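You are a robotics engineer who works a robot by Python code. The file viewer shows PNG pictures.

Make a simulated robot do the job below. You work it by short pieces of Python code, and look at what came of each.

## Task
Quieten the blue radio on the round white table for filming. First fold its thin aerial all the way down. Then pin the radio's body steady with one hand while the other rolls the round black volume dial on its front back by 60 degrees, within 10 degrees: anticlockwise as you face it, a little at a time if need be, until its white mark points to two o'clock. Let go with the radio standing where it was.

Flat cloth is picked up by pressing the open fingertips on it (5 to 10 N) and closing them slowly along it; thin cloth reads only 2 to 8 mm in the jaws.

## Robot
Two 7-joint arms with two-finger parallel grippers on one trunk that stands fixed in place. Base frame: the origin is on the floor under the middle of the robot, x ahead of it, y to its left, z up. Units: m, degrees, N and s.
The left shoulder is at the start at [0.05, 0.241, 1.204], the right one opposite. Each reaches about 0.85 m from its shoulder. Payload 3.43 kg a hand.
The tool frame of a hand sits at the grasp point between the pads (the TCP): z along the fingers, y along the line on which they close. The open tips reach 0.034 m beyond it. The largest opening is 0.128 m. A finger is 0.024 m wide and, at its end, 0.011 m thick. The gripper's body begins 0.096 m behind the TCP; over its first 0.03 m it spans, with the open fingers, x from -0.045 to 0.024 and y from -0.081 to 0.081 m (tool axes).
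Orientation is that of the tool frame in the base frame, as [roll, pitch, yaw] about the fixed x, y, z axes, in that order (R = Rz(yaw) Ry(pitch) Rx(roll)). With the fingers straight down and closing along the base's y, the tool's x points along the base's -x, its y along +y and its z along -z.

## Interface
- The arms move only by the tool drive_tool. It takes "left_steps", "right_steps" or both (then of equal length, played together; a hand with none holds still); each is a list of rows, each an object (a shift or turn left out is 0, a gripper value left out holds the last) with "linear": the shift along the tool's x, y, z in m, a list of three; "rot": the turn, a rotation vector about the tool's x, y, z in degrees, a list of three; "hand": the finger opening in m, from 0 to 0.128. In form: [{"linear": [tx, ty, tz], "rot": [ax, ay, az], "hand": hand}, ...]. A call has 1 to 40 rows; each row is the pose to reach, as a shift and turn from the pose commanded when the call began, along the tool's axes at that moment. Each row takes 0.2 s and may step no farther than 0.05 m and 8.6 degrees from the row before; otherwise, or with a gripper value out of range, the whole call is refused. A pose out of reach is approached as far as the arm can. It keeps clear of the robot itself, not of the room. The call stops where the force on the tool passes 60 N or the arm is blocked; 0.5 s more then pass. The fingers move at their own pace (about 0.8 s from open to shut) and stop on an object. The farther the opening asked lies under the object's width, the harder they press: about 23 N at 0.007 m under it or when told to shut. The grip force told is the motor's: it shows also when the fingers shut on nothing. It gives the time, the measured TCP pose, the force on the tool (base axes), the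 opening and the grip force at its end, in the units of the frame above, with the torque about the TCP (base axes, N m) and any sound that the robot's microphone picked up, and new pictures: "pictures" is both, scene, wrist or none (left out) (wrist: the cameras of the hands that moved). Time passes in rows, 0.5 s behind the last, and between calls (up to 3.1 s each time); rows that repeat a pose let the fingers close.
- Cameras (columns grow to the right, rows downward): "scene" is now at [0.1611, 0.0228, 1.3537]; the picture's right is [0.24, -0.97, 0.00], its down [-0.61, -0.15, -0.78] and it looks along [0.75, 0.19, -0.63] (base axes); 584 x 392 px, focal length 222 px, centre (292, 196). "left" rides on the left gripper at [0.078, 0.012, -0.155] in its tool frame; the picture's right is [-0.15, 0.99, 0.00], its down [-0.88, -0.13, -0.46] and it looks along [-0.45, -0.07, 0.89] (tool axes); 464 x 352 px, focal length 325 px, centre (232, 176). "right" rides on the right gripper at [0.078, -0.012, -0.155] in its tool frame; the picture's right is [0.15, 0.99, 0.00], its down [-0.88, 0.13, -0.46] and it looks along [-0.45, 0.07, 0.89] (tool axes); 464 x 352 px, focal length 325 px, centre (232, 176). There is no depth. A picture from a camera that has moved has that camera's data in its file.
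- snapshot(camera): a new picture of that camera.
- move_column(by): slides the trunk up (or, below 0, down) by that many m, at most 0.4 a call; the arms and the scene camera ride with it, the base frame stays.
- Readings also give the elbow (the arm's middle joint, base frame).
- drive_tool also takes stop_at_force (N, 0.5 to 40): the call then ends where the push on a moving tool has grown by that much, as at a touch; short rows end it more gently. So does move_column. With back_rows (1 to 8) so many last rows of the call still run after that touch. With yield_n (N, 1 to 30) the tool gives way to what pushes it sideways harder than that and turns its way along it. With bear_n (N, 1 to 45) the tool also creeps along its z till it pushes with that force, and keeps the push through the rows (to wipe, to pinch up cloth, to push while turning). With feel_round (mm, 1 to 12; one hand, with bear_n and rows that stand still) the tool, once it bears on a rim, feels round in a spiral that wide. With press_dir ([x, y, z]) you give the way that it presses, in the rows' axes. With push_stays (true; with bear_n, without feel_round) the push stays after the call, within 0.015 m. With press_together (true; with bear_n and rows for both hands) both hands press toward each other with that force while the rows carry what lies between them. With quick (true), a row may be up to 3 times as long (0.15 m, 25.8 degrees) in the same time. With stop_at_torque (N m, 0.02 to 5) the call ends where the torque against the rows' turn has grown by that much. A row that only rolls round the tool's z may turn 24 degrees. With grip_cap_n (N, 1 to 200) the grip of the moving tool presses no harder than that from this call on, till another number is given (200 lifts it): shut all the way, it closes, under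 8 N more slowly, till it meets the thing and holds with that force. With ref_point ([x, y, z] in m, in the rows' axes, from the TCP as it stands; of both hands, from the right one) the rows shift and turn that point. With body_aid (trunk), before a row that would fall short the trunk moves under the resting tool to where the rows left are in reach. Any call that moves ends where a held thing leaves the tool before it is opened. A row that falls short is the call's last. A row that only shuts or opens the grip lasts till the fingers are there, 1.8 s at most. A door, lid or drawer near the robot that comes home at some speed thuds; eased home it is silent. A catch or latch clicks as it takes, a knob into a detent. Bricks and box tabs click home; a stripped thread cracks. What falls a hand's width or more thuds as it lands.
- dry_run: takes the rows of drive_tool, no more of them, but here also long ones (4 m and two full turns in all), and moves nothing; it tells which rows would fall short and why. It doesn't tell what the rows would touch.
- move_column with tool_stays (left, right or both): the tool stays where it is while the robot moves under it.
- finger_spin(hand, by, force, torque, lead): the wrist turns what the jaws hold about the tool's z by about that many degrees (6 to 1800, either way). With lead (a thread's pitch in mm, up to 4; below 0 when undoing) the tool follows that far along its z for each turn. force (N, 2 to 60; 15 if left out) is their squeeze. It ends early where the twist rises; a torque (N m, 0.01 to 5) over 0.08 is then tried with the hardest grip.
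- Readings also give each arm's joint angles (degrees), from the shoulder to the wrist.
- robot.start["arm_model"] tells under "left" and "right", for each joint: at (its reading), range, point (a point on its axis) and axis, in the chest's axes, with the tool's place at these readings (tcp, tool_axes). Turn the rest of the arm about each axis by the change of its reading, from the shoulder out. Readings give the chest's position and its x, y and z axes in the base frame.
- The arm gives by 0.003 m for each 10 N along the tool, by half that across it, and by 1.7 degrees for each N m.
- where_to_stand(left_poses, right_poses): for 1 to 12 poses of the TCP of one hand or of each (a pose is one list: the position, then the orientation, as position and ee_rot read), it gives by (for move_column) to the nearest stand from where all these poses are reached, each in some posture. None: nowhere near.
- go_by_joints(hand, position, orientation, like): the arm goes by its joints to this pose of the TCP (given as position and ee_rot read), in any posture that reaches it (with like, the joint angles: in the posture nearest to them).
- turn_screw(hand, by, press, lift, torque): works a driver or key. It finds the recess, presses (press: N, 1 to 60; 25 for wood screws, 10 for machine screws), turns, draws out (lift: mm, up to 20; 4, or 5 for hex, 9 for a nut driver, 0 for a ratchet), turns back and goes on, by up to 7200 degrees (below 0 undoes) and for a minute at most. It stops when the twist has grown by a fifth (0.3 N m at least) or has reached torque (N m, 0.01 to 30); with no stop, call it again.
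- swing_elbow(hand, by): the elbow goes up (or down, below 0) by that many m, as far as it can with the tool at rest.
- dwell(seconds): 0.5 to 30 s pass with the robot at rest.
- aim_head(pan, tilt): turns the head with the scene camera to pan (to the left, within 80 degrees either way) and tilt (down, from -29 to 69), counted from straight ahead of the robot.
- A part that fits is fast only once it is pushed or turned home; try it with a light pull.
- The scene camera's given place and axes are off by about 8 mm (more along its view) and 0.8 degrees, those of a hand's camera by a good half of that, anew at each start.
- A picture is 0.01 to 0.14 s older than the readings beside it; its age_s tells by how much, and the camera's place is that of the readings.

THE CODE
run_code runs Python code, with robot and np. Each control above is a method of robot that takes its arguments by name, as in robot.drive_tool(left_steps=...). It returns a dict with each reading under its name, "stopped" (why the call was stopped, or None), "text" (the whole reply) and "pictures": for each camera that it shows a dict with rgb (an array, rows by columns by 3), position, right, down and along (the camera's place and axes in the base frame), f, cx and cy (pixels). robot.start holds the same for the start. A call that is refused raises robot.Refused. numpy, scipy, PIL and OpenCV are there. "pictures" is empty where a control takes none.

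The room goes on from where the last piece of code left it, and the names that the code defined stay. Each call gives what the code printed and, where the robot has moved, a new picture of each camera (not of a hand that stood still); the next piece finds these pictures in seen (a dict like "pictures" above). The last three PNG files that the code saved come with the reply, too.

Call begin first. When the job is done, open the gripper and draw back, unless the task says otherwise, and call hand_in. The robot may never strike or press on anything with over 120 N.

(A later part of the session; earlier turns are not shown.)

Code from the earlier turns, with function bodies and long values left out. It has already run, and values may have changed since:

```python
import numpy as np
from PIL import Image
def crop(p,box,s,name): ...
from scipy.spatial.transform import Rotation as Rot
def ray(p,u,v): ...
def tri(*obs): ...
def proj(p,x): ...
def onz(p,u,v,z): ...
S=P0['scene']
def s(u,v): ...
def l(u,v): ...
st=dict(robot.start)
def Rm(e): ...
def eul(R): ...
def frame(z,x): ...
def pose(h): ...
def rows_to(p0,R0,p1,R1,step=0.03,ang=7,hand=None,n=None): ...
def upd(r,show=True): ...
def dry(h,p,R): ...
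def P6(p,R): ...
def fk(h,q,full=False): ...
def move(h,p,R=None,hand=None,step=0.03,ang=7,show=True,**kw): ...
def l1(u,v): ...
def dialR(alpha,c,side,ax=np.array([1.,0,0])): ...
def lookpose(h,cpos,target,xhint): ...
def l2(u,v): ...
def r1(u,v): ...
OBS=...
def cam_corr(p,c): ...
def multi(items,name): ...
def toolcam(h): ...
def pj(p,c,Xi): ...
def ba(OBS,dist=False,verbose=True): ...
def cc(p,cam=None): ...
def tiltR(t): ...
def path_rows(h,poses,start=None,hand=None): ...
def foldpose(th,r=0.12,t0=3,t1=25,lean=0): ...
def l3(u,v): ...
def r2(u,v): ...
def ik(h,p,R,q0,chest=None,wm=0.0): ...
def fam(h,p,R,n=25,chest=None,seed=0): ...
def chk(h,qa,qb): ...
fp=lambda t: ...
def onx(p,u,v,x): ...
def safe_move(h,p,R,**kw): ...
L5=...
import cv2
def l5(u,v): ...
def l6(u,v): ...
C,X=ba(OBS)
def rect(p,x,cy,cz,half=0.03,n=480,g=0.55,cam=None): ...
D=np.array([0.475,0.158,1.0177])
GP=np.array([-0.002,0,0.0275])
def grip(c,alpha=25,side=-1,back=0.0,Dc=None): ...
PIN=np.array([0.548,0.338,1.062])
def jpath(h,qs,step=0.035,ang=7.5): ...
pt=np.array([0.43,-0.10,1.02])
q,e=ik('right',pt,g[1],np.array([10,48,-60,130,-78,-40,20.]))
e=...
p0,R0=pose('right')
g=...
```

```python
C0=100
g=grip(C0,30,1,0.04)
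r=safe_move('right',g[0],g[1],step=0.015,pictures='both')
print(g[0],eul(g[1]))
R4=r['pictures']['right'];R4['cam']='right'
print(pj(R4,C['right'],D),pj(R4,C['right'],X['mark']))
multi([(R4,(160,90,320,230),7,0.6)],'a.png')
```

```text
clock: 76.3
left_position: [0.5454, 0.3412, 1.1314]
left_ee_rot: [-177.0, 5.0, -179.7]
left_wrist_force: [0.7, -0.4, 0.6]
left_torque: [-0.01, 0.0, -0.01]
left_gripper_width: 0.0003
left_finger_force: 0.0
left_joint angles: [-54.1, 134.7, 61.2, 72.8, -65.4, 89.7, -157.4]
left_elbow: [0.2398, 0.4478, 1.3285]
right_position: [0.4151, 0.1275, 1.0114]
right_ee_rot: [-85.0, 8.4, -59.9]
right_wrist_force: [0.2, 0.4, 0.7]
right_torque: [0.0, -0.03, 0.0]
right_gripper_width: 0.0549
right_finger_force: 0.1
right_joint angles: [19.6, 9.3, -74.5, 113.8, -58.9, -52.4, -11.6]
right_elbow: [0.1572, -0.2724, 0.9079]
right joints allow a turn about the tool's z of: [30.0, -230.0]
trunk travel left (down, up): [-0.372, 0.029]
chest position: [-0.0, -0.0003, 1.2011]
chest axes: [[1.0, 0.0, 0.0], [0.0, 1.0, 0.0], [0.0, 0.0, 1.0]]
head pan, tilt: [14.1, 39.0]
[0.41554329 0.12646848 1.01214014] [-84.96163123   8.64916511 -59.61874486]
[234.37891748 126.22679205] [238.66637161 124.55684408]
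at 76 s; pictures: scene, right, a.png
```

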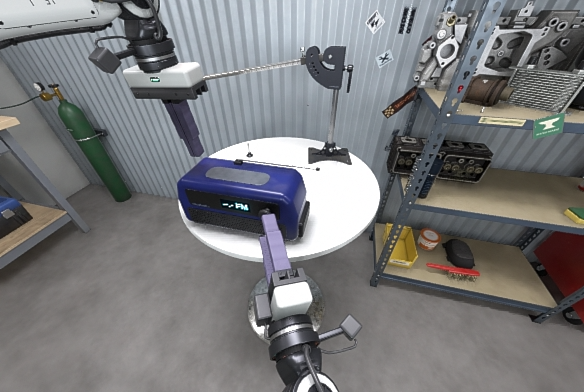

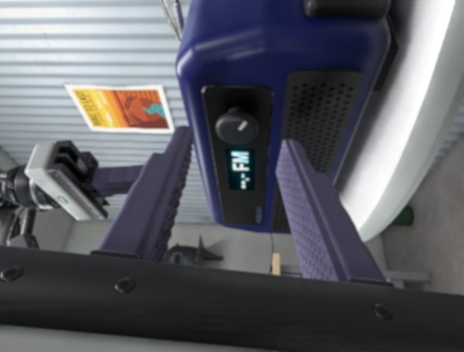

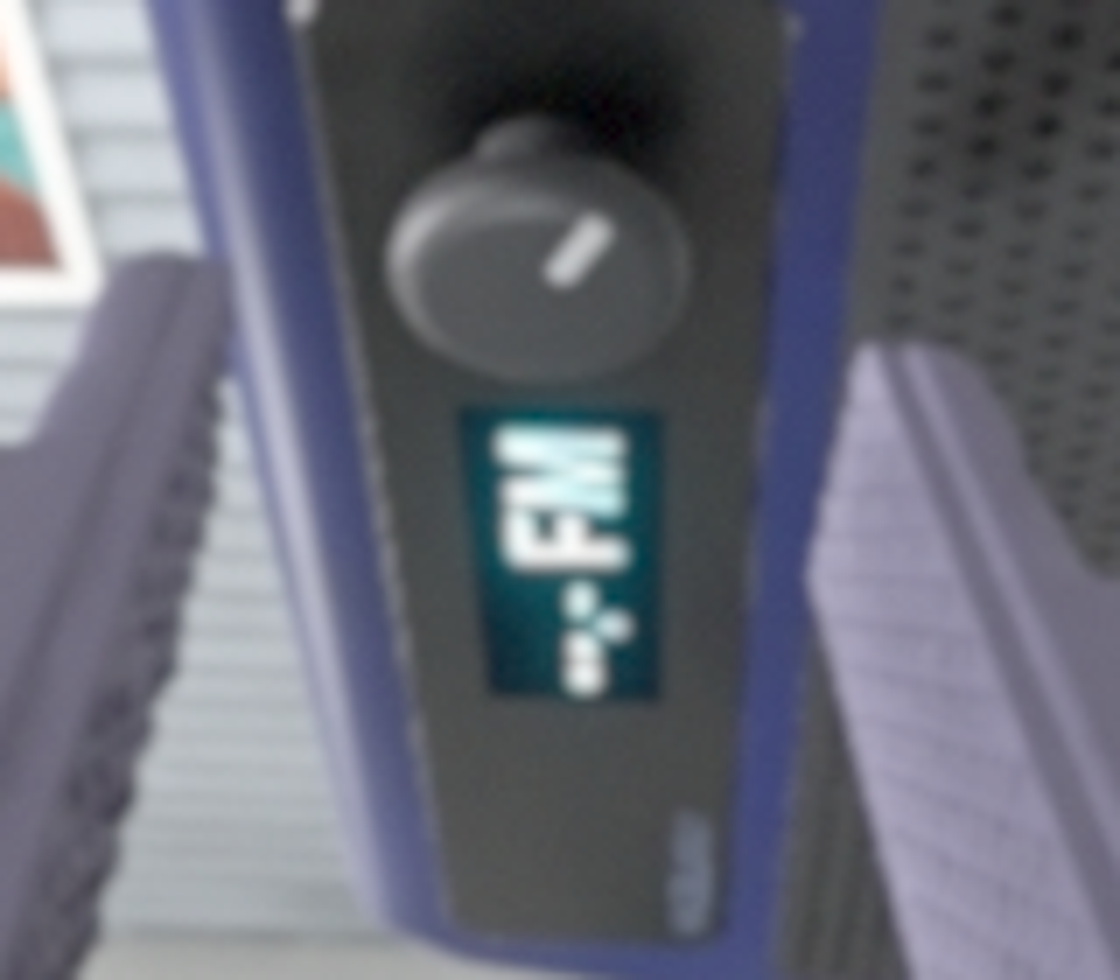

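```python
def r4(u,v):return (R4,160+u/7,90+v/7)
OBS['mark']+=[r4(579,251)];OBS['disc']+=[r4(538,264)];OBS['dispTR']+=[r4(459,406)];OBS['dispBR']+=[r4(666,410)];OBS['dispTL']+=[r4(491,697)]
C,X=ba(OBS,verbose=False);print({k:X[k].round(4) for k in ('mark','disc','dispTR','dispBR','panelTR')})
print('disc in right view',pj(R4,C['right'],X['disc']),r4(538,264)[1:], onx(cc(R4),*r4(538,264)[1:],X['disc'][0]))
Rp=Rot.from_euler('x',-1,degrees=True).as_matrix()@tiltR(2)
pp=PIN-Rp[:,2]*0.034+np.array([0,0,0.012])
safe_move('left',pp,Rp,step=0.008,show=False);print(st['left_position'],st['left_joint angles'])
p,R=pose('left')
r=upd(robot.drive_tool(left_steps=path_rows('left',[(p+np.array([0,0,-0.001*i]),R) for i in range(1,22)]),stop_at_force=3),False)
print(r['stopped'],st['left_position'],st['left_wrist_force'])
```

```text
{'mark': array([0.4701, 0.1511, 1.0123]), 'disc': array([0.4747, 0.1584, 1.0164]), 'dispTR': array([0.4883, 0.1989, 1.0286]), 'dispBR': array([0.4888, 0.1994, 1.0034]), 'panelTR': array([0.4897, 0.1341, 1.0397])}
disc in right view [236.6201091  127.57182418] (236.85714285714286, 127.71428571428572) [0.4747 0.1586 1.0162]
[0.5465, 0.3383, 1.1078] [-56.5, 136.9, 59.7, 71.4, -65.3, 89.6, -157.5]
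stopped in row 14 (left hand): the force on the tool changed by as much as was asked; the commanded pose now lies on the row's line, as far along as the tool got [0.5485, 0.3398, 1.095] [0.5, -0.4, -0.3]
at 81 s; pictures: scene, left
```

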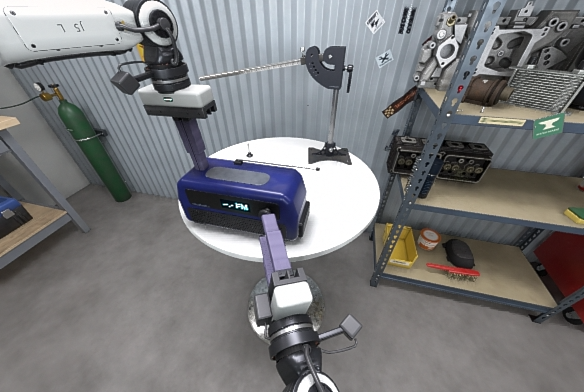

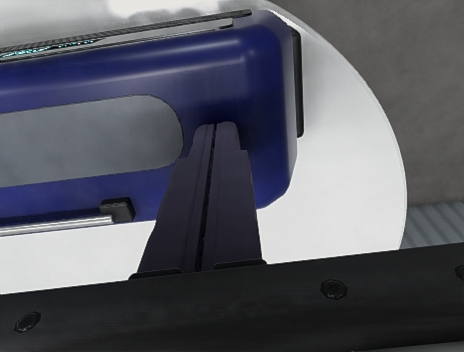

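```python
r=upd(robot.drive_tool(left_steps=[{}]*8,bear_n=14,push_stays=True))
r=upd(robot.dwell(seconds=1.0),False);print(st['left_position'],st['left_wrist_force'],st['right_wrist_force'],st['right_position'])
R5=robot.snapshot(camera='right')['pictures']['right'];R5['cam']='right'
multi([(R4,(160,60,320,230),4,0.6),(R5,(160,60,320,230),4,0.6)],'a.png')
```

```text
clock: 82.4
left_position: [0.5485, 0.3394, 1.0948]
left_ee_rot: [-179.0, 2.4, -179.8]
left_wrist_force: [-1.0, 1.3, 14.1]
left_mean force: [0.25, 1.7, 12.32]
left_still pressing with: 14
left_torque: [0.15, 0.16, -0.04]
left_gripper_width: 0.0004
left_finger_force: 0.7
left_joint angles: [-57.3, 136.6, 58.8, 72.4, -65.8, 87.8, -157.2]
left_elbow: [0.2534, 0.4383, 1.3185]
right_position: [0.4144, 0.1273, 1.0108]
right_ee_rot: [-85.0, 8.4, -59.8]
right_wrist_force: [-0.6, -0.8, 0.2]
right_mean force: [-0.16, 0.03, 0.12]
right_torque: [0.0, -0.02, 0.03]
right_gripper_width: 0.0549
right_finger_force: 0.0
right_joint angles: [19.6, 9.4, -74.5, 113.9, -58.8, -52.3, -11.6]
right_elbow: [0.1604, -0.2715, 0.9106]
left joints allow a turn about the tool's z of: [10.0, -330.0]
trunk travel left (down, up): [-0.372, 0.029]
chest position: [-0.0014, 0.0001, 1.2]
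chest axes: [[1.0, 0.0, 0.0012], [0.0, 1.0, 0.0006], [-0.0012, -0.0006, 1.0]]
head pan, tilt: [14.1, 39.0]
[0.5485, 0.3393, 1.0948] [0.5, 2.7, 13.4] [0.3, -0.4, -0.5] [0.4144, 0.1274, 1.0109]
at 83 s; pictures: scene, a.png
```

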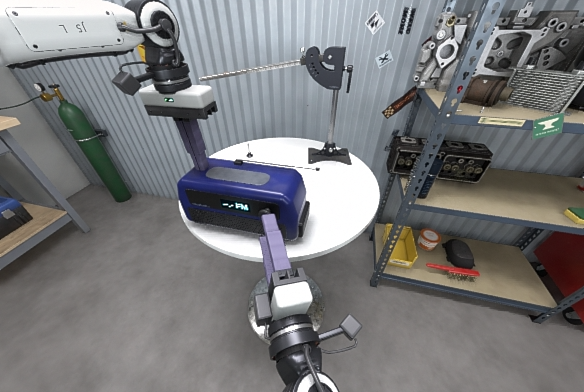

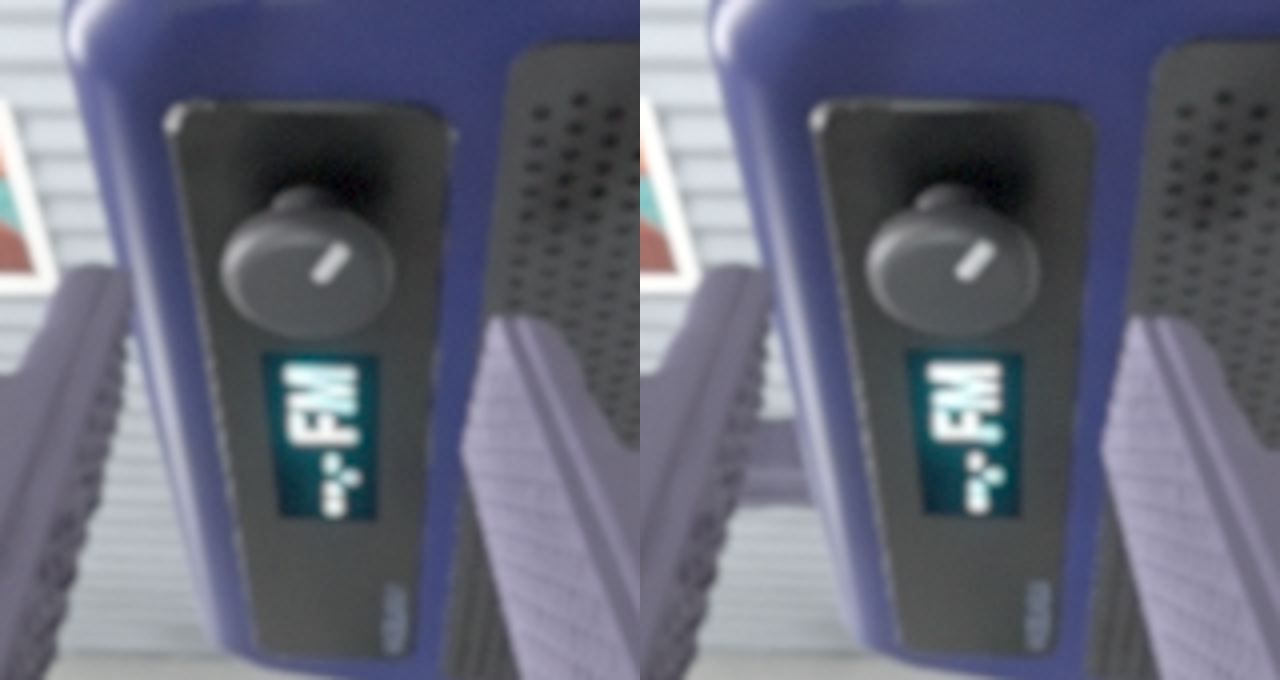

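```python
D=np.array([0.4747,0.1585,1.0158])
g=grip(C0,30,1,0.012)
r=move('right',g[0],g[1],hand=0.046,step=0.004,stop_at_force=3,show=False);print(r['stopped'],st['right_position'],g[0])
g=grip(C0,30,1,0.0)
r=move('right',g[0],g[1],step=0.002,stop_at_force=3,pictures='both');print(g[0])
R6=r['pictures']['right'];R6['cam']='right'
print(pj(R6,C['right'],D),pj(toolcam('right'),C['right'],GP*[-1,1,1]))
multi([(R6,(160,90,320,230),7,0.6)],'a.png')
```

```text
None [0.4402, 0.1428, 1.0129] [0.439492   0.14075578 1.01267122]
clock: 87.6
left_position: [0.5485, 0.3393, 1.0948]
left_ee_rot: [-179.0, 2.4, -179.8]
left_wrist_force: [-0.5, 2.3, 14.8]
left_still pressing with: 14
left_torque: [0.13, 0.15, 0.0]
left_gripper_width: 0.0004
left_finger_force: 1.0
left_joint angles: [-57.3, 136.6, 58.8, 72.4, -65.7, 87.8, -157.2]
left_elbow: [0.2534, 0.4383, 1.3185]
right_position: [0.4521, 0.1449, 1.0146]
right_ee_rot: [-84.9, 8.7, -59.6]
right_wrist_force: [-0.1, 0.3, 0.8]
right_torque: [-0.01, 0.01, 0.0]
right_gripper_width: 0.0459
right_finger_force: 0.0
right_joint angles: [23.3, 6.0, -71.6, 107.4, -55.6, -49.0, -10.5]
right_elbow: [0.1787, -0.2542, 0.9162]
right joints allow a turn about the tool's z of: [40.0, -230.0]
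trunk travel left (down, up): [-0.372, 0.029]
chest position: [-0.0014, 0.0001, 1.2]
chest axes: [[1.0, 0.0, 0.0012], [0.0, 1.0, 0.0005], [-0.0012, -0.0005, 1.0]]
head pan, tilt: [14.1, 39.0]
[0.4498843  0.14666463 1.01371311]
[240.40994893 155.02360254] [237.48840631 152.98976702]
at 88 s; pictures: scene, right, a.png
```

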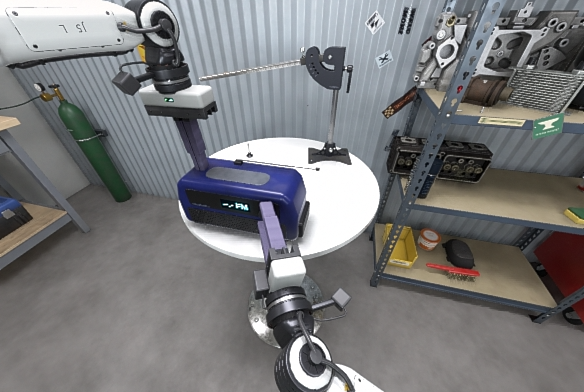

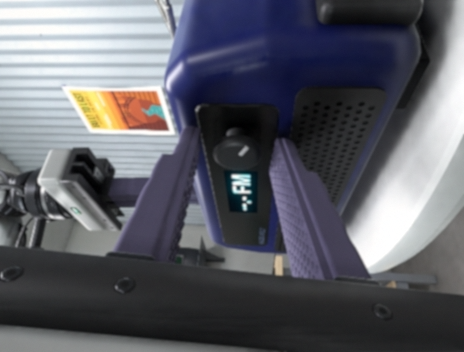

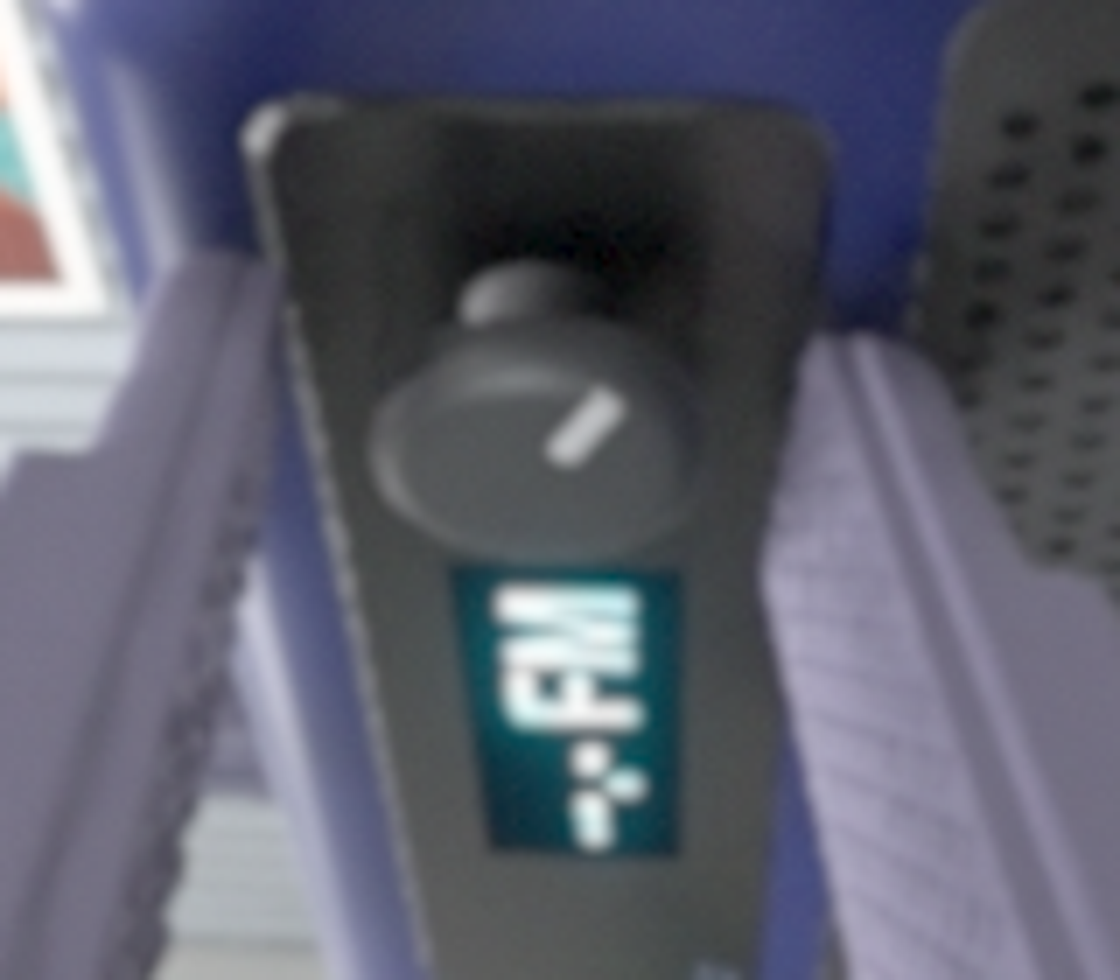

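```python
def brief():
    print('R',st['right_position'],st['right_ee_rot'],'F',st.get('right_mean force'),st['right_wrist_force'],'T',st['right_torque'],'w',st['right_gripper_width'],st['right_finger_force'],'| L',st['left_position'],st['left_wrist_force'])
upd(robot.dwell(seconds=0.6),False);brief()
r=upd(robot.drive_tool(right_steps=[{'hand':0.036}]*3),False);brief()
r=upd(robot.drive_tool(right_steps=[{'hand':0.0}]*8,grip_cap_n=10,pictures='wrist'))
upd(robot.dwell(seconds=0.8),False);brief()
R7=r['pictures']['right'];R7['cam']='right'
multi([(R7,(160,90,320,230),7,0.6)],'a.png')
```

```text
R [0.4506, 0.1447, 1.0134] [-84.9, 8.7, -59.6] F [0.08, -0.34, 0.18] [0.3, -0.5, 0.9] T [0.03, 0.01, 0.02] w 0.0459 0.0 | L [0.5485, 0.3393, 1.0948] [-0.2, 1.2, 13.1]
R [0.4507, 0.1445, 1.013] [-84.9, 8.7, -59.5] F [0.06, 0.03, -0.3] [0.6, -0.3, -0.1] T [0.01, -0.03, 0.0] w 0.0358 0.1 | L [0.5485, 0.3393, 1.0948] [-0.4, 1.3, 12.6]
clock: 91.7
left_position: [0.5485, 0.3393, 1.0948]
left_ee_rot: [-179.0, 2.4, -179.7]
left_wrist_force: [1.1, 2.3, 12.9]
left_mean force: [-0.1, 1.84, 13.43]
left_still pressing with: 14
left_torque: [0.19, 0.11, 0.01]
left_gripper_width: 0.0004
left_finger_force: 1.0
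left_joint angles: [-57.3, 136.6, 58.8, 72.4, -65.8, 87.7, -157.2]
left_elbow: [0.2534, 0.4383, 1.3185]
right_position: [0.4508, 0.1443, 1.0135]
right_ee_rot: [-84.9, 8.8, -59.5]
right_wrist_force: [-0.2, -0.4, 1.1]
right_mean force: [-0.02, 0.2, 0.57]
right_torque: [0.02, 0.02, 0.02]
right_gripper_width: 0.0297
right_finger_force: 8.5
right_joint angles: [23.3, 5.9, -71.6, 107.3, -55.6, -48.8, -10.4]
right_elbow: [0.179, -0.253, 0.9172]
right joints allow a turn about the tool's z of: [40.0, -230.0]
trunk travel left (down, up): [-0.372, 0.029]
chest position: [-0.0015, 0.0001, 1.2]
chest axes: [[1.0, 0.0, 0.0013], [0.0, 1.0, 0.0005], [-0.0013, -0.0005, 1.0]]
head pan, tilt: [14.1, 39.0]
R [0.4508, 0.1443, 1.0135] [-84.9, 8.8, -59.5] F [-0.21, -0.13, 1.37] [-0.6, 0.2, 1.5] T [0.05, 0.03, -0.01] w 0.0297 9.5 | L [0.5485, 0.3393, 1.0948] [0.2, 1.4, 13.3]
at 93 s; pictures: scene, right, a.png
```

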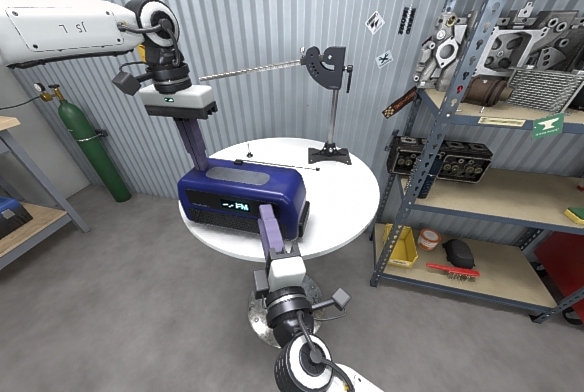

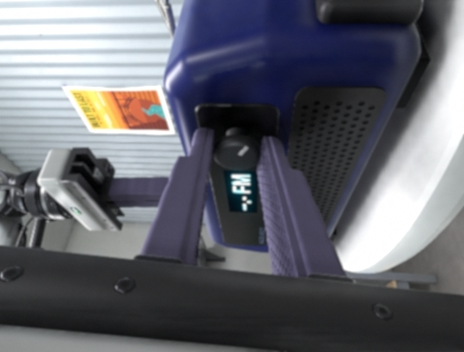

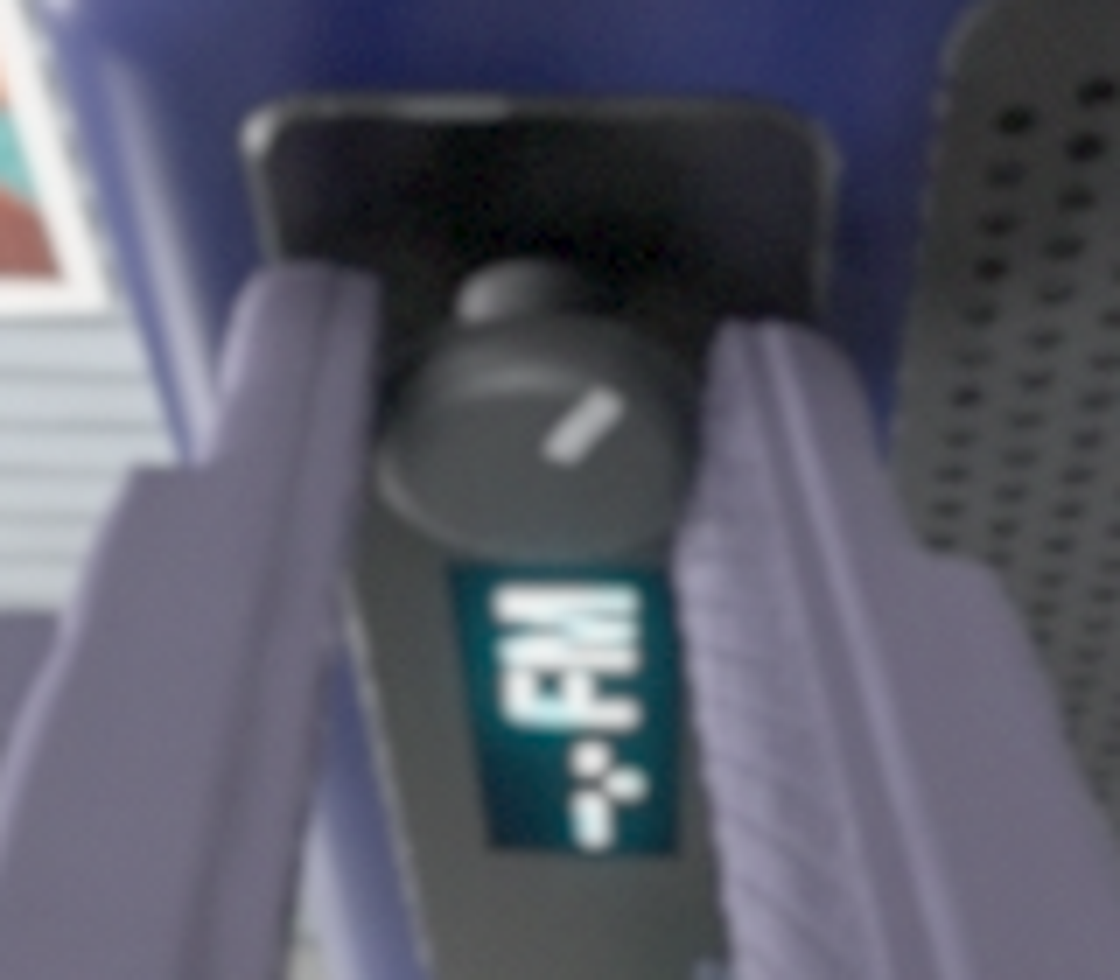

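```python
GPt=np.array([0.002,0,0.0275])
Rg0=pose('right')[1]
def turn(deg,per=1.5,shift=(0,0,0)):
    p,R=pose('right');ax=R.T@np.array([1.,0,0]);n=int(np.ceil(abs(deg)/per));sh=R.T@np.array(shift,float)
    rows=[{'rot':(-ax*deg*i/n).tolist(),'linear':(sh*i/n).tolist()} for i in range(1,n+1)]
    r=upd(robot.drive_tool(right_steps=rows,ref_point=GPt.tolist(),stop_at_force=7),False)
    print(r['stopped'],[l for l in r['text'].split('\n') if 'sound' in l or 'click' in l or 'reach' in l])
    upd(robot.dwell(seconds=0.6),False);brief()
    p,R=pose('right');print('turned',Rot.from_matrix(R@Rg0.T).as_rotvec(degrees=True).round(1),'grip point',(p+R@GPt).round(4),st['right_joint angles'])
    q=robot.snapshot(camera='right')['pictures']['right'];q['cam']='right';return q
def markangle(p,show=None):
    im=rect(p,0.4701,D[1],D[2],half=0.03,n=480,g=1.0).astype(float)
    v=im.min(2);yy,xx=np.mgrid[:480,:480];m=np.hypot(xx-240,yy-240)<125
    vv=np.where(m,v,0);mask=(vv>0.72*vv.max()).astype(np.uint8)
    n,lab,stt,cen=cv2.connectedComponentsWithStats(mask);k=lab.flat[vv.argmax()]
    pts=np.column_stack([xx[lab==k],yy[lab==k]]).astype(float);c=pts.mean(0)
    w,V=np.linalg.eigh(np.cov(pts.T));d=V[:,1];d=d*np.sign(d@(c-240))
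    print('mark: axis %.1f, from centre %.1f'%(np.degrees(np.arctan2(d[0],-d[1])),np.degrees(np.arctan2(c[0]-240,240-c[1]))),c.round(),np.sqrt(w).round(1))
    return rect(p,0.4701,D[1],D[2],half=0.04,n=480,g=0.6)
a0=markangle(R7)
R8=turn(15);a1=markangle(R8)
Image.fromarray(np.hstack([a0,a1])).save('a.png')
```

```text
mark: axis 0.2, from centre -89.7 [119. 239.] [ 1.5 15.4]
None []
R [0.45, 0.1453, 1.0163] [-92.6, -4.2, -60.0] F [0.64, -2.19, 1.41] [1.5, -2.0, 1.8] T [0.02, -0.05, -0.08] w 0.0297 8.6 | L [0.5485, 0.3393, 1.0948] [0.1, 2.6, 12.6]
turned [-15.1   0.1  -0.2] grip point [0.4748 0.1572 1.0152] [29.3, 5.9, -73.6, 111.6, -40.3, -58.3, -31.7]
mark: axis 105.1, from centre 95.9 [303. 247.] [ 5.1 19.8]
at 95 s; pictures: scene, right, a.png
```

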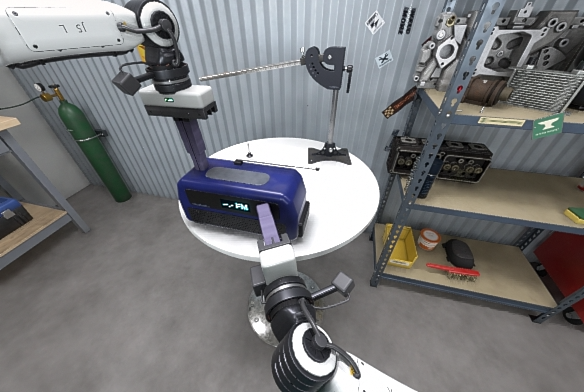

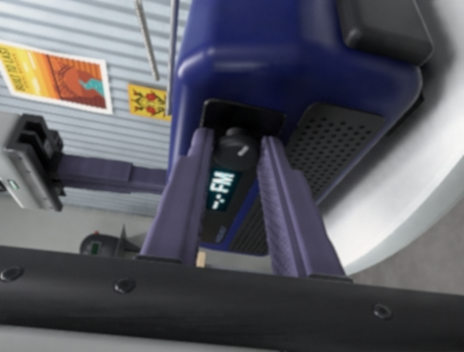

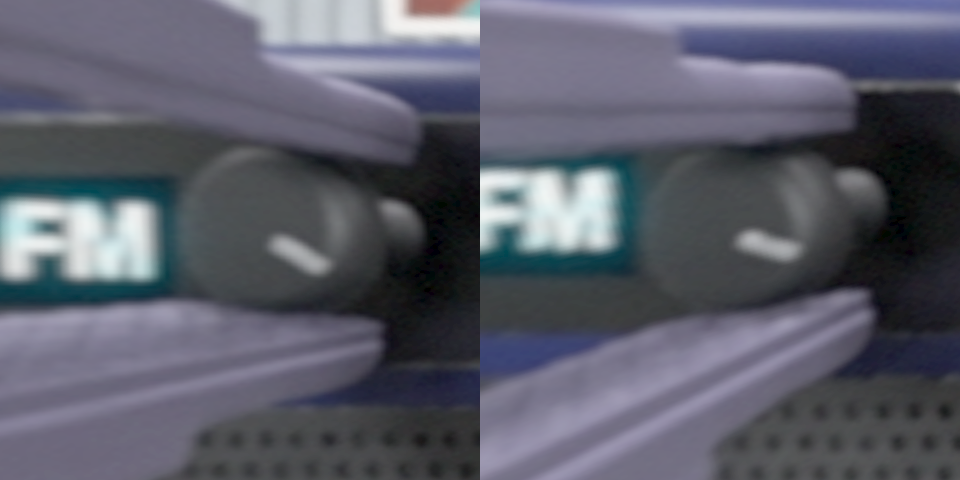

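```python
def markangle(p,cy=None,cz=None):
    cy=D[1] if cy is None else cy;cz=D[2] if cz is None else cz
    im=rect(p,0.4701,cy,cz,half=0.03,n=480,g=1.0).astype(float)
    v=im.min(2);yy,xx=np.mgrid[:480,:480];m=(np.hypot(xx-240,yy-240)<115)&(xx>225)
    vv=np.where(m,v,0);mask=(vv>0.72*vv.max()).astype(np.uint8)
    n,lab,stt,cen=cv2.connectedComponentsWithStats(mask);k=lab.flat[vv.argmax()]
    pts=np.column_stack([xx[lab==k],yy[lab==k]]).astype(float);c=pts.mean(0)
    w,V=np.linalg.eigh(np.cov(pts.T));d=V[:,1];d=d*np.sign(d@(c-240))
    print('mark: axis %.1f'%(np.degrees(np.arctan2(d[0],-d[1]))),c.round(),np.sqrt(w).round(1))
    return rect(p,0.4701,cy,cz,half=0.04,n=480,g=0.6)
markangle(R7)
ims=[]
for i in range(2):
    F=np.array(st['right_mean force'])
    if np.linalg.norm(F)>5.5 or st['left_wrist_force'][2]<9: print('halt');break
    q=turn(15,shift=F*0.00022);ims.append(markangle(q))
Image.fromarray(np.hstack(ims)).save('a.png')
```

```text
mark: axis 119.3 [319. 259.] [ 5.3 18.9]
None []
R [0.4497, 0.1453, 1.0206] [-100.4, -17.0, -58.3] F [0.19, 0.14, 1.3] [-0.3, 0.9, 0.9] T [-0.02, 0.06, -0.03] w 0.0297 9.2 | L [0.5485, 0.3393, 1.0948] [0.5, 1.6, 12.2]
turned [-30.    0.1   0.1] grip point [0.4745 0.1567 1.0164] [36.3, 4.4, -75.5, 113.7, -28.4, -69.5, -47.5]
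mark: axis 91.2 [323. 228.] [ 5.5 17.8]
None []
R [0.45, 0.1486, 1.0233] [-109.3, -29.4, -54.7] F [-0.11, -0.01, 0.74] [-0.5, -0.1, 0.4] T [-0.03, -0.08, 0.02] w 0.0297 8.2 | L [0.5485, 0.3393, 1.0948] [0.1, 1.6, 13.3]
turned [-44.8   0.1   0.1] grip point [0.4748 0.1585 1.0164] [42.2, 0.9, -76.1, 113.4, -19.6, -80.4, -61.5]
mark: axis 73.8 [318. 219.] [ 4.6 21.2]
at 102 s; pictures: scene, right, a.png
```

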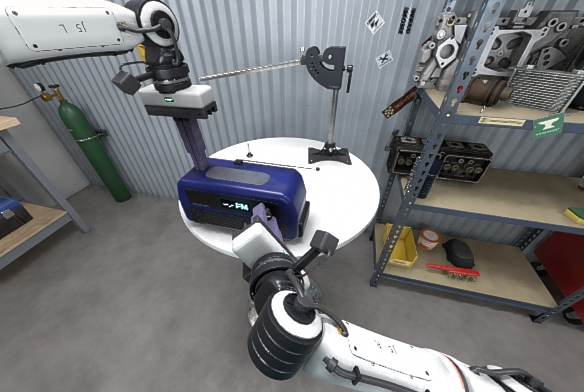

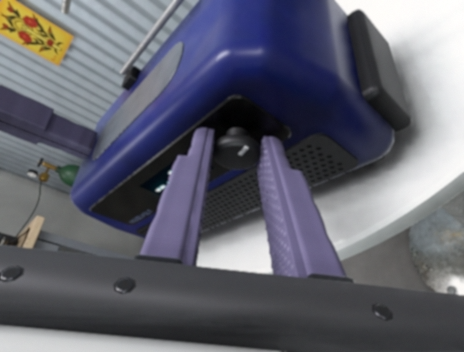

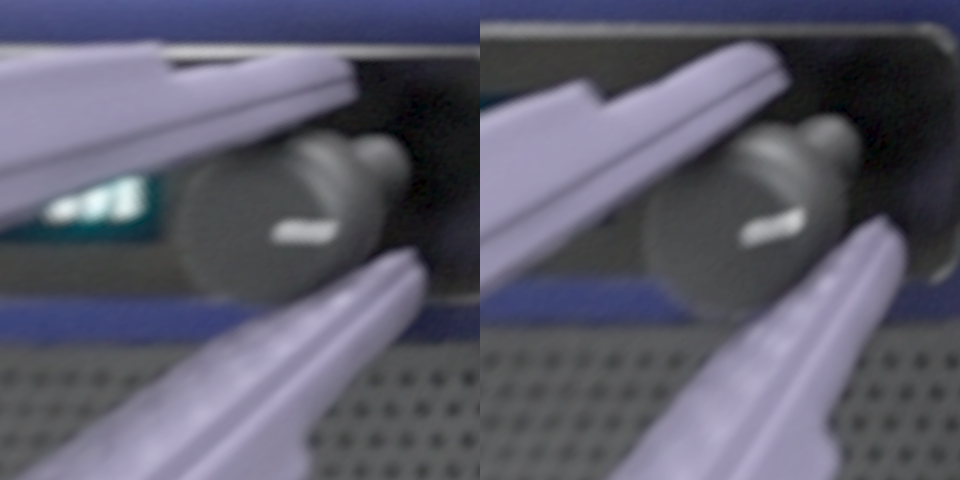

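```python
F=np.array(st['right_mean force'])
q=turn(15.2,shift=F*0.00022);Image.fromarray(markangle(q)).save('a.png')
```

```text
None []
R [0.4504, 0.1494, 1.0243] [-120.7, -41.2, -48.1] F [-0.13, -0.13, 0.79] [-0.8, 0.6, 0.9] T [0.02, -0.04, 0.03] w 0.0297 9.1 | L [0.5485, 0.3393, 1.0948] [-0.6, 2.7, 13.7]
turned [-59.8   0.1   0. ] grip point [0.4752 0.1572 1.0151] [47.7, -4.0, -76.8, 110.4, -13.3, -91.1, -73.2]
mark: axis -4.9 [335. 192.] [5.2 5.5]
at 105 s; pictures: scene, right, a.png
```

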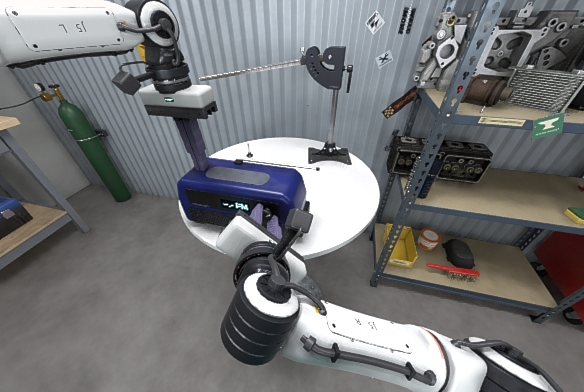

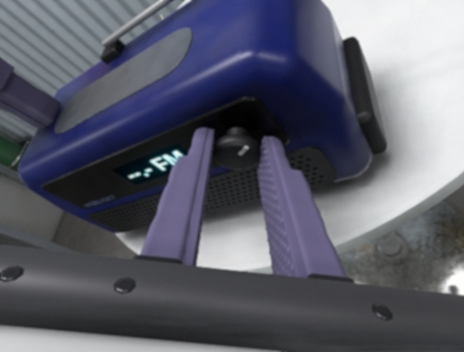

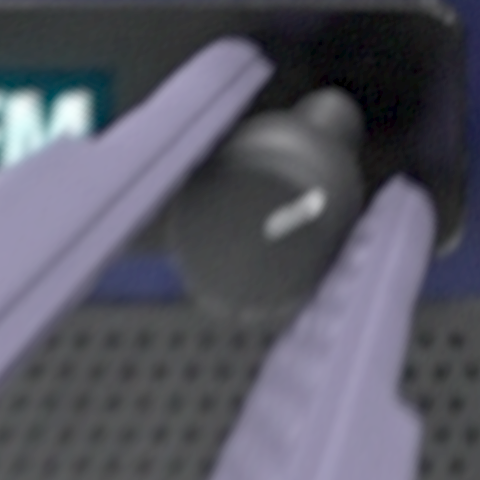

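```python
upd(robot.drive_tool(right_steps=[{'hand':0.05}]*5),False);brief()
p,R=pose('right')
r=safe_move('right',p-0.04*R[:,2],R,step=0.005,stop_at_force=4,pictures='both',show=False);print(r['stopped']);brief()
R9=r['pictures']['right'];R9['cam']='right'
Image.fromarray(np.hstack([markangle(R4),markangle(R9)])).save('a.png')
```

```text
R [0.4505, 0.1493, 1.024] [-120.9, -41.8, -47.8] F [0.34, 0.17, 0.36] [-0.1, -0.2, 0.0] T [0.0, -0.02, 0.01] w 0.0497 0.1 | L [0.5485, 0.3393, 1.0948] [-0.1, 1.4, 13.6]
None
R [0.4161, 0.1361, 1.0408] [-120.9, -41.8, -47.8] F [0.34, 0.17, 0.36] [-0.1, 0.5, 0.2] T [-0.01, -0.03, -0.02] w 0.0497 0.1 | L [0.5485, 0.3393, 1.0948] [0.0, 2.1, 13.5]
mark: axis 118.0 [296. 272.] [ 5.8 19.5]
mark: axis 56.6 [312. 197.] [ 5.  19.4]
at 108 s; pictures: scene, right, a.png
```

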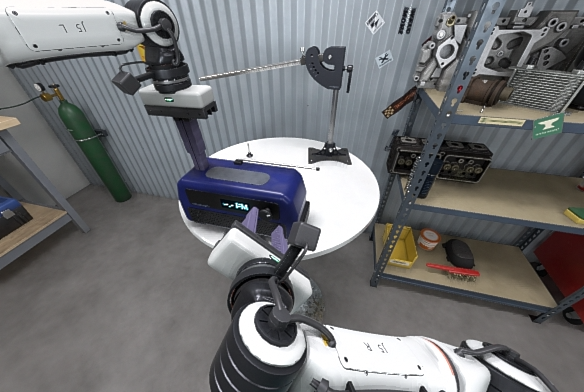

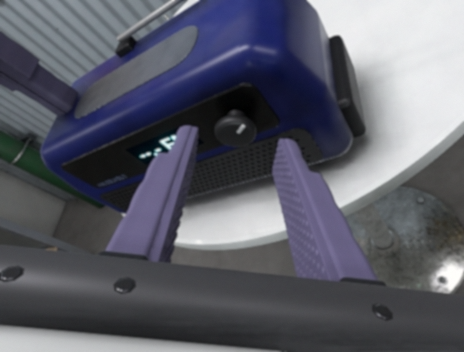

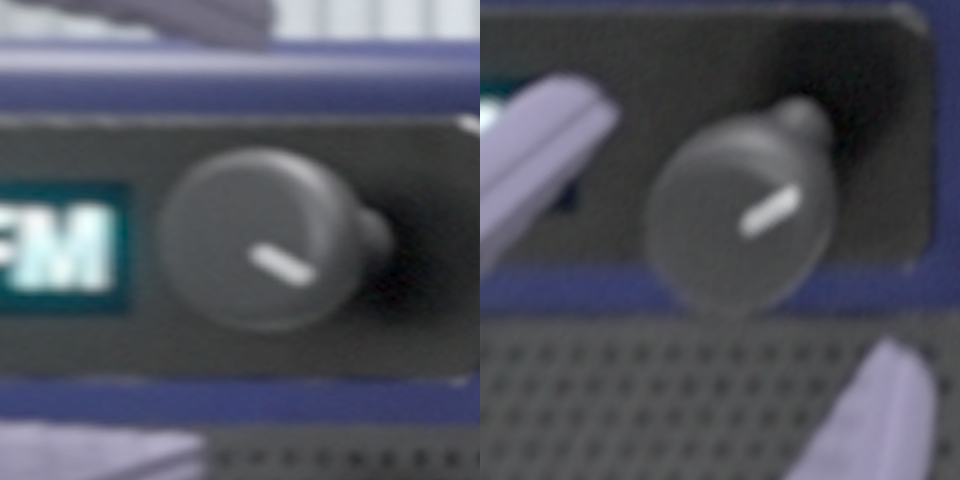

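```python
p,R=pose('left')
move('left',p+np.array([0,0,0.012]),R,step=0.002,show=False);brief()
p,R=pose('left')
safe_move('left',p+np.array([-0.02,0.01,0.07]),R,step=0.015,show=False);brief()
p,R=pose('right');g=grip(75,30,1,0.05)
r=safe_move('right',g[0]+np.array([0,-0.04,0.01]),g[1],step=0.015,ang=4,show=False);brief()
r=safe_move('right',[0.41,-0.10,1.05],g[1],step=0.02,show=False,pictures='both');brief();print(st['right_joint angles'])
```

```text
R [0.4173, 0.1365, 1.041] [-121.0, -41.6, -47.9] F [0.34, 0.17, 0.36] [0.3, 1.1, 0.1] T [0.01, 0.02, 0.03] w 0.0497 0.1 | L [0.5476, 0.3384, 1.0988] [0.2, 0.0, 0.3]
R [0.4174, 0.1364, 1.0406] [-121.0, -41.6, -47.9] F [0.34, 0.17, 0.36] [0.4, -0.1, 0.7] T [0.04, 0.02, -0.04] w 0.0497 0.1 | L [0.5283, 0.3487, 1.1686] [0.3, 0.1, -0.6]
R [0.4047, 0.0821, 1.037] [-97.7, -12.7, -59.1] F [0.34, 0.17, 0.36] [-0.6, -0.5, 0.2] T [0.01, -0.03, -0.04] w 0.0497 0.1 | L [0.5283, 0.349, 1.1688] [0.7, -0.3, 0.8]
right hand would fall short: row 5, 6, 7 (row 5: joint 4 at its end (1 is at the shoulder); short by 0.026 m and 0.0 degrees; the last pose is in reach with the trunk moved by -0.3 m; with body_aid the robot looks for a place from which the rows are in reach)
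R [0.4047, 0.0821, 1.037] [-97.7, -12.7, -59.1] F [0.34, 0.17, 0.36] [-0.6, -0.5, 0.2] T [0.01, -0.03, -0.04] w 0.0497 0.1 | L [0.5283, 0.349, 1.1688] [0.7, -0.3, 0.8]
[31.7, 15.4, -77.1, 130.6, -32.5, -72.8, -44.4]
at 114 s; pictures: scene, right, left
```

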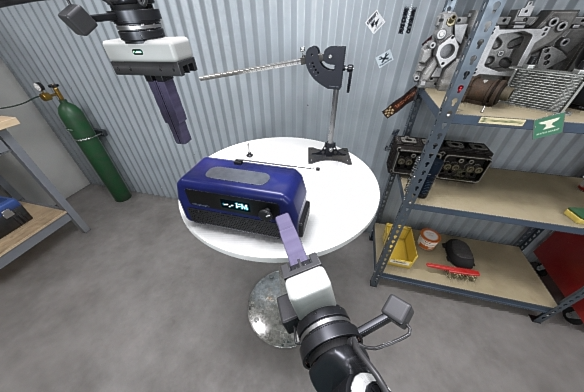

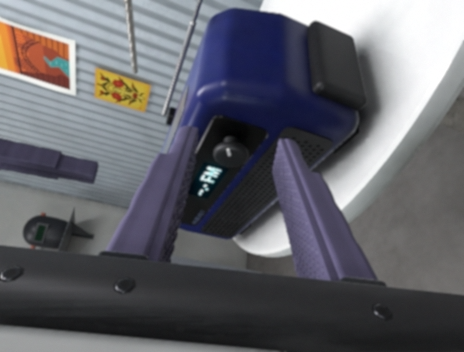

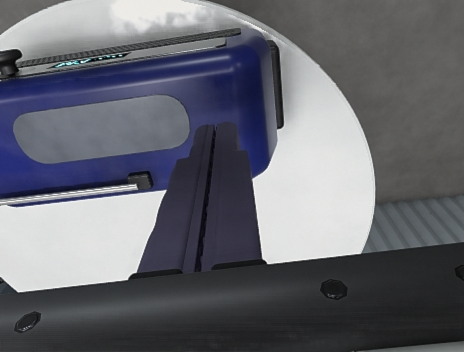

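```python
r=safe_move('right',[0.42,-0.12,1.02],dialR(42,92,1),step=0.02,show=False);brief();print(st['right_joint angles'])
if r:
    Rv=Rot.from_euler('x',-10,degrees=True).as_matrix()@tiltR(38)
    safe_move('left',[0.47,0.22,1.17],Rv,step=0.02,show=False)
    r=safe_move('left',[0.455,0.17,1.125],Rv,step=0.015,pictures='wrist',show=False)
    L7=r['pictures']['left'];L7['cam']='left'
    Image.fromarray(np.hstack([markangle(L5),markangle(L7)])).save('a.png')
    multi([(L5,(100,0,464,220),2,0.7),(L7,(100,0,464,220),2,0.7)],'b.png')
```

```text
R [0.42, -0.1202, 1.019] [-88.9, 1.5, -47.9] F [0.34, 0.17, 0.36] [-0.7, -0.4, -0.2] T [-0.01, 0.0, -0.03] w 0.0497 0.0 | L [0.5285, 0.349, 1.1688] [-0.3, -0.4, 0.9]
[0.6, 64.6, -38.4, 134.5, -69.3, -15.1, 27.3]
mark: axis 120.4 [311. 267.] [ 4.7 18.6]
mark: axis 57.9 [308. 190.] [ 4.1 18.7]
at 120 s; pictures: scene, right, left, a.png, b.png
```

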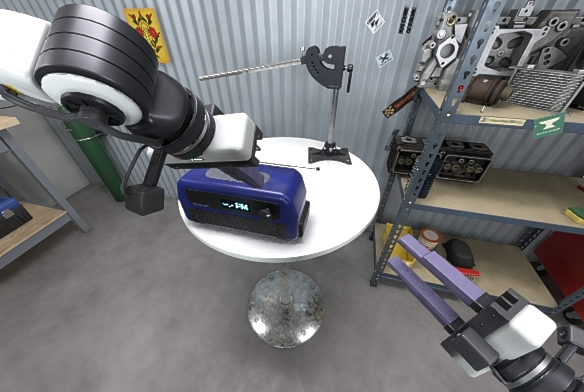

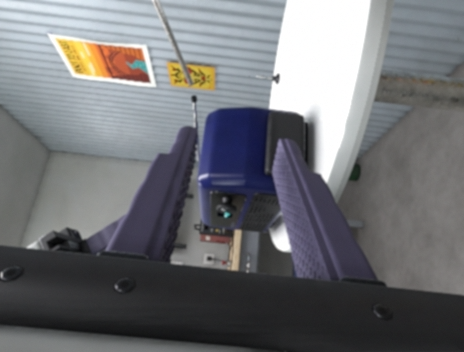

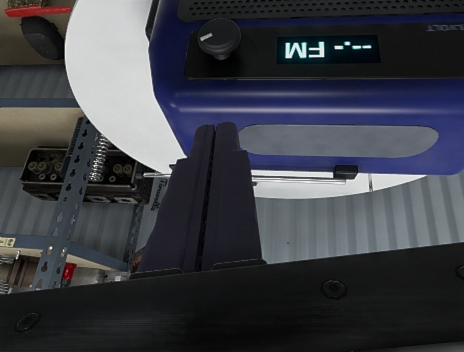

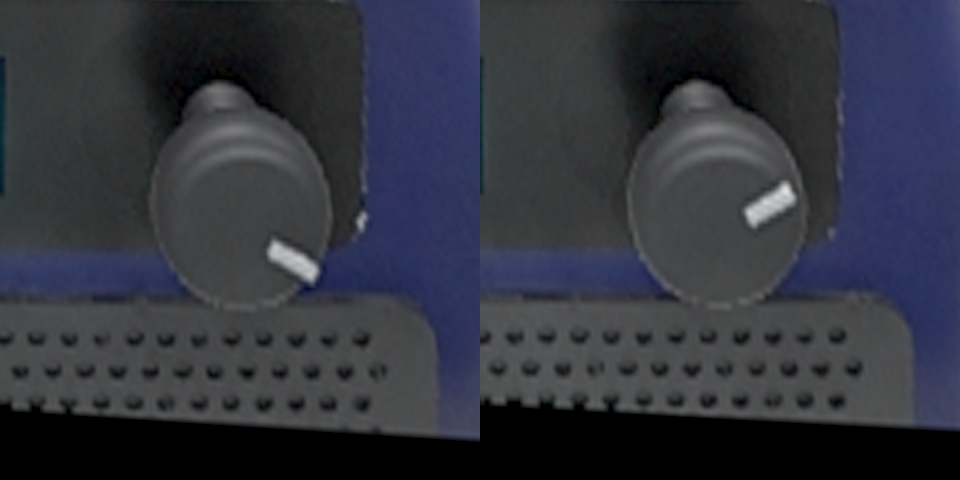

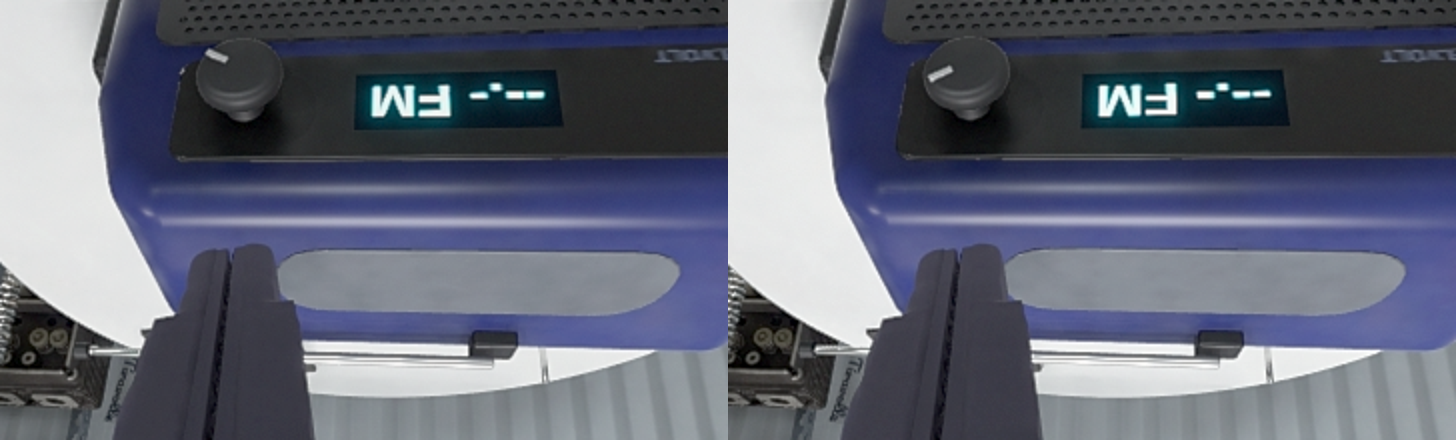

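```python
safe_move('left',[0.45,0.24,1.20],Rv,step=0.02,show=False)
safe_move('left',[0.40,0.36,1.28],tiltR(30),step=0.025,show=False)
r=upd(robot.drive_tool(left_steps=[{'hand':0.128}]*6,right_steps=[{'hand':0.128}]*6,pictures='both'),False);brief();print(st['left_gripper_width'])
multi([(S,(160,50,400,270),3,0.8),(r['pictures']['scene'],(160,50,400,270),3,0.8)],'a.png')
```

```text
R [0.4204, -0.1189, 1.0188] [-88.8, 1.5, -47.9] F [-0.01, 0.11, -0.13] [0.1, 0.1, 0.3] T [0.05, 0.02, -0.01] w 0.1279 0.1 | L [0.3999, 0.3606, 1.2795] [0.3, -0.2, -0.1]
0.1276
at 126 s; pictures: scene, right, left, a.png
```

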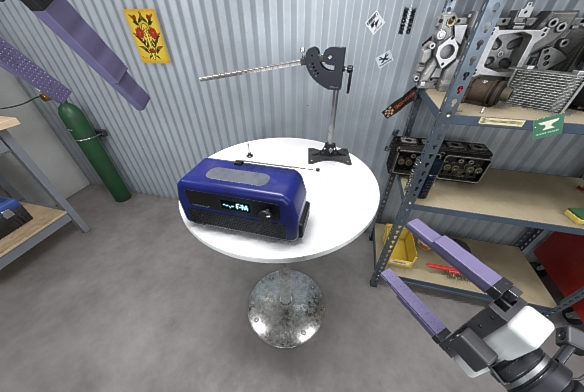

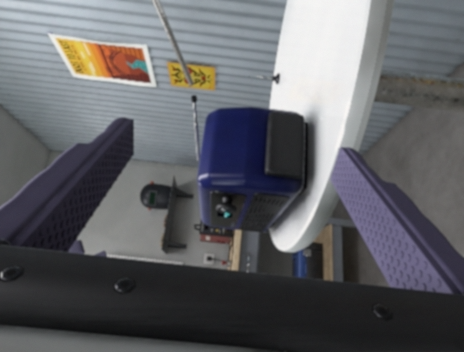

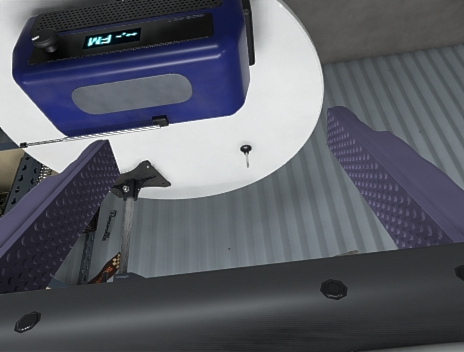

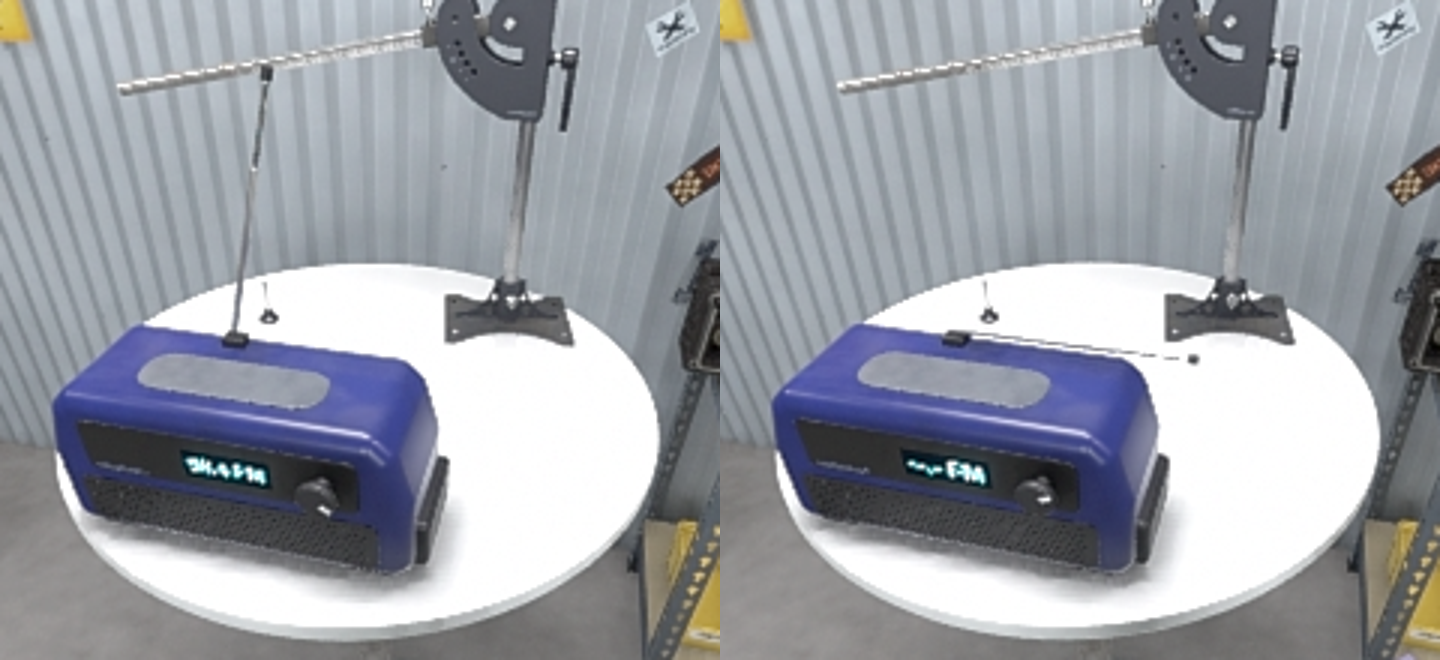

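Request:
hand_in()

```text
Handed in.
```

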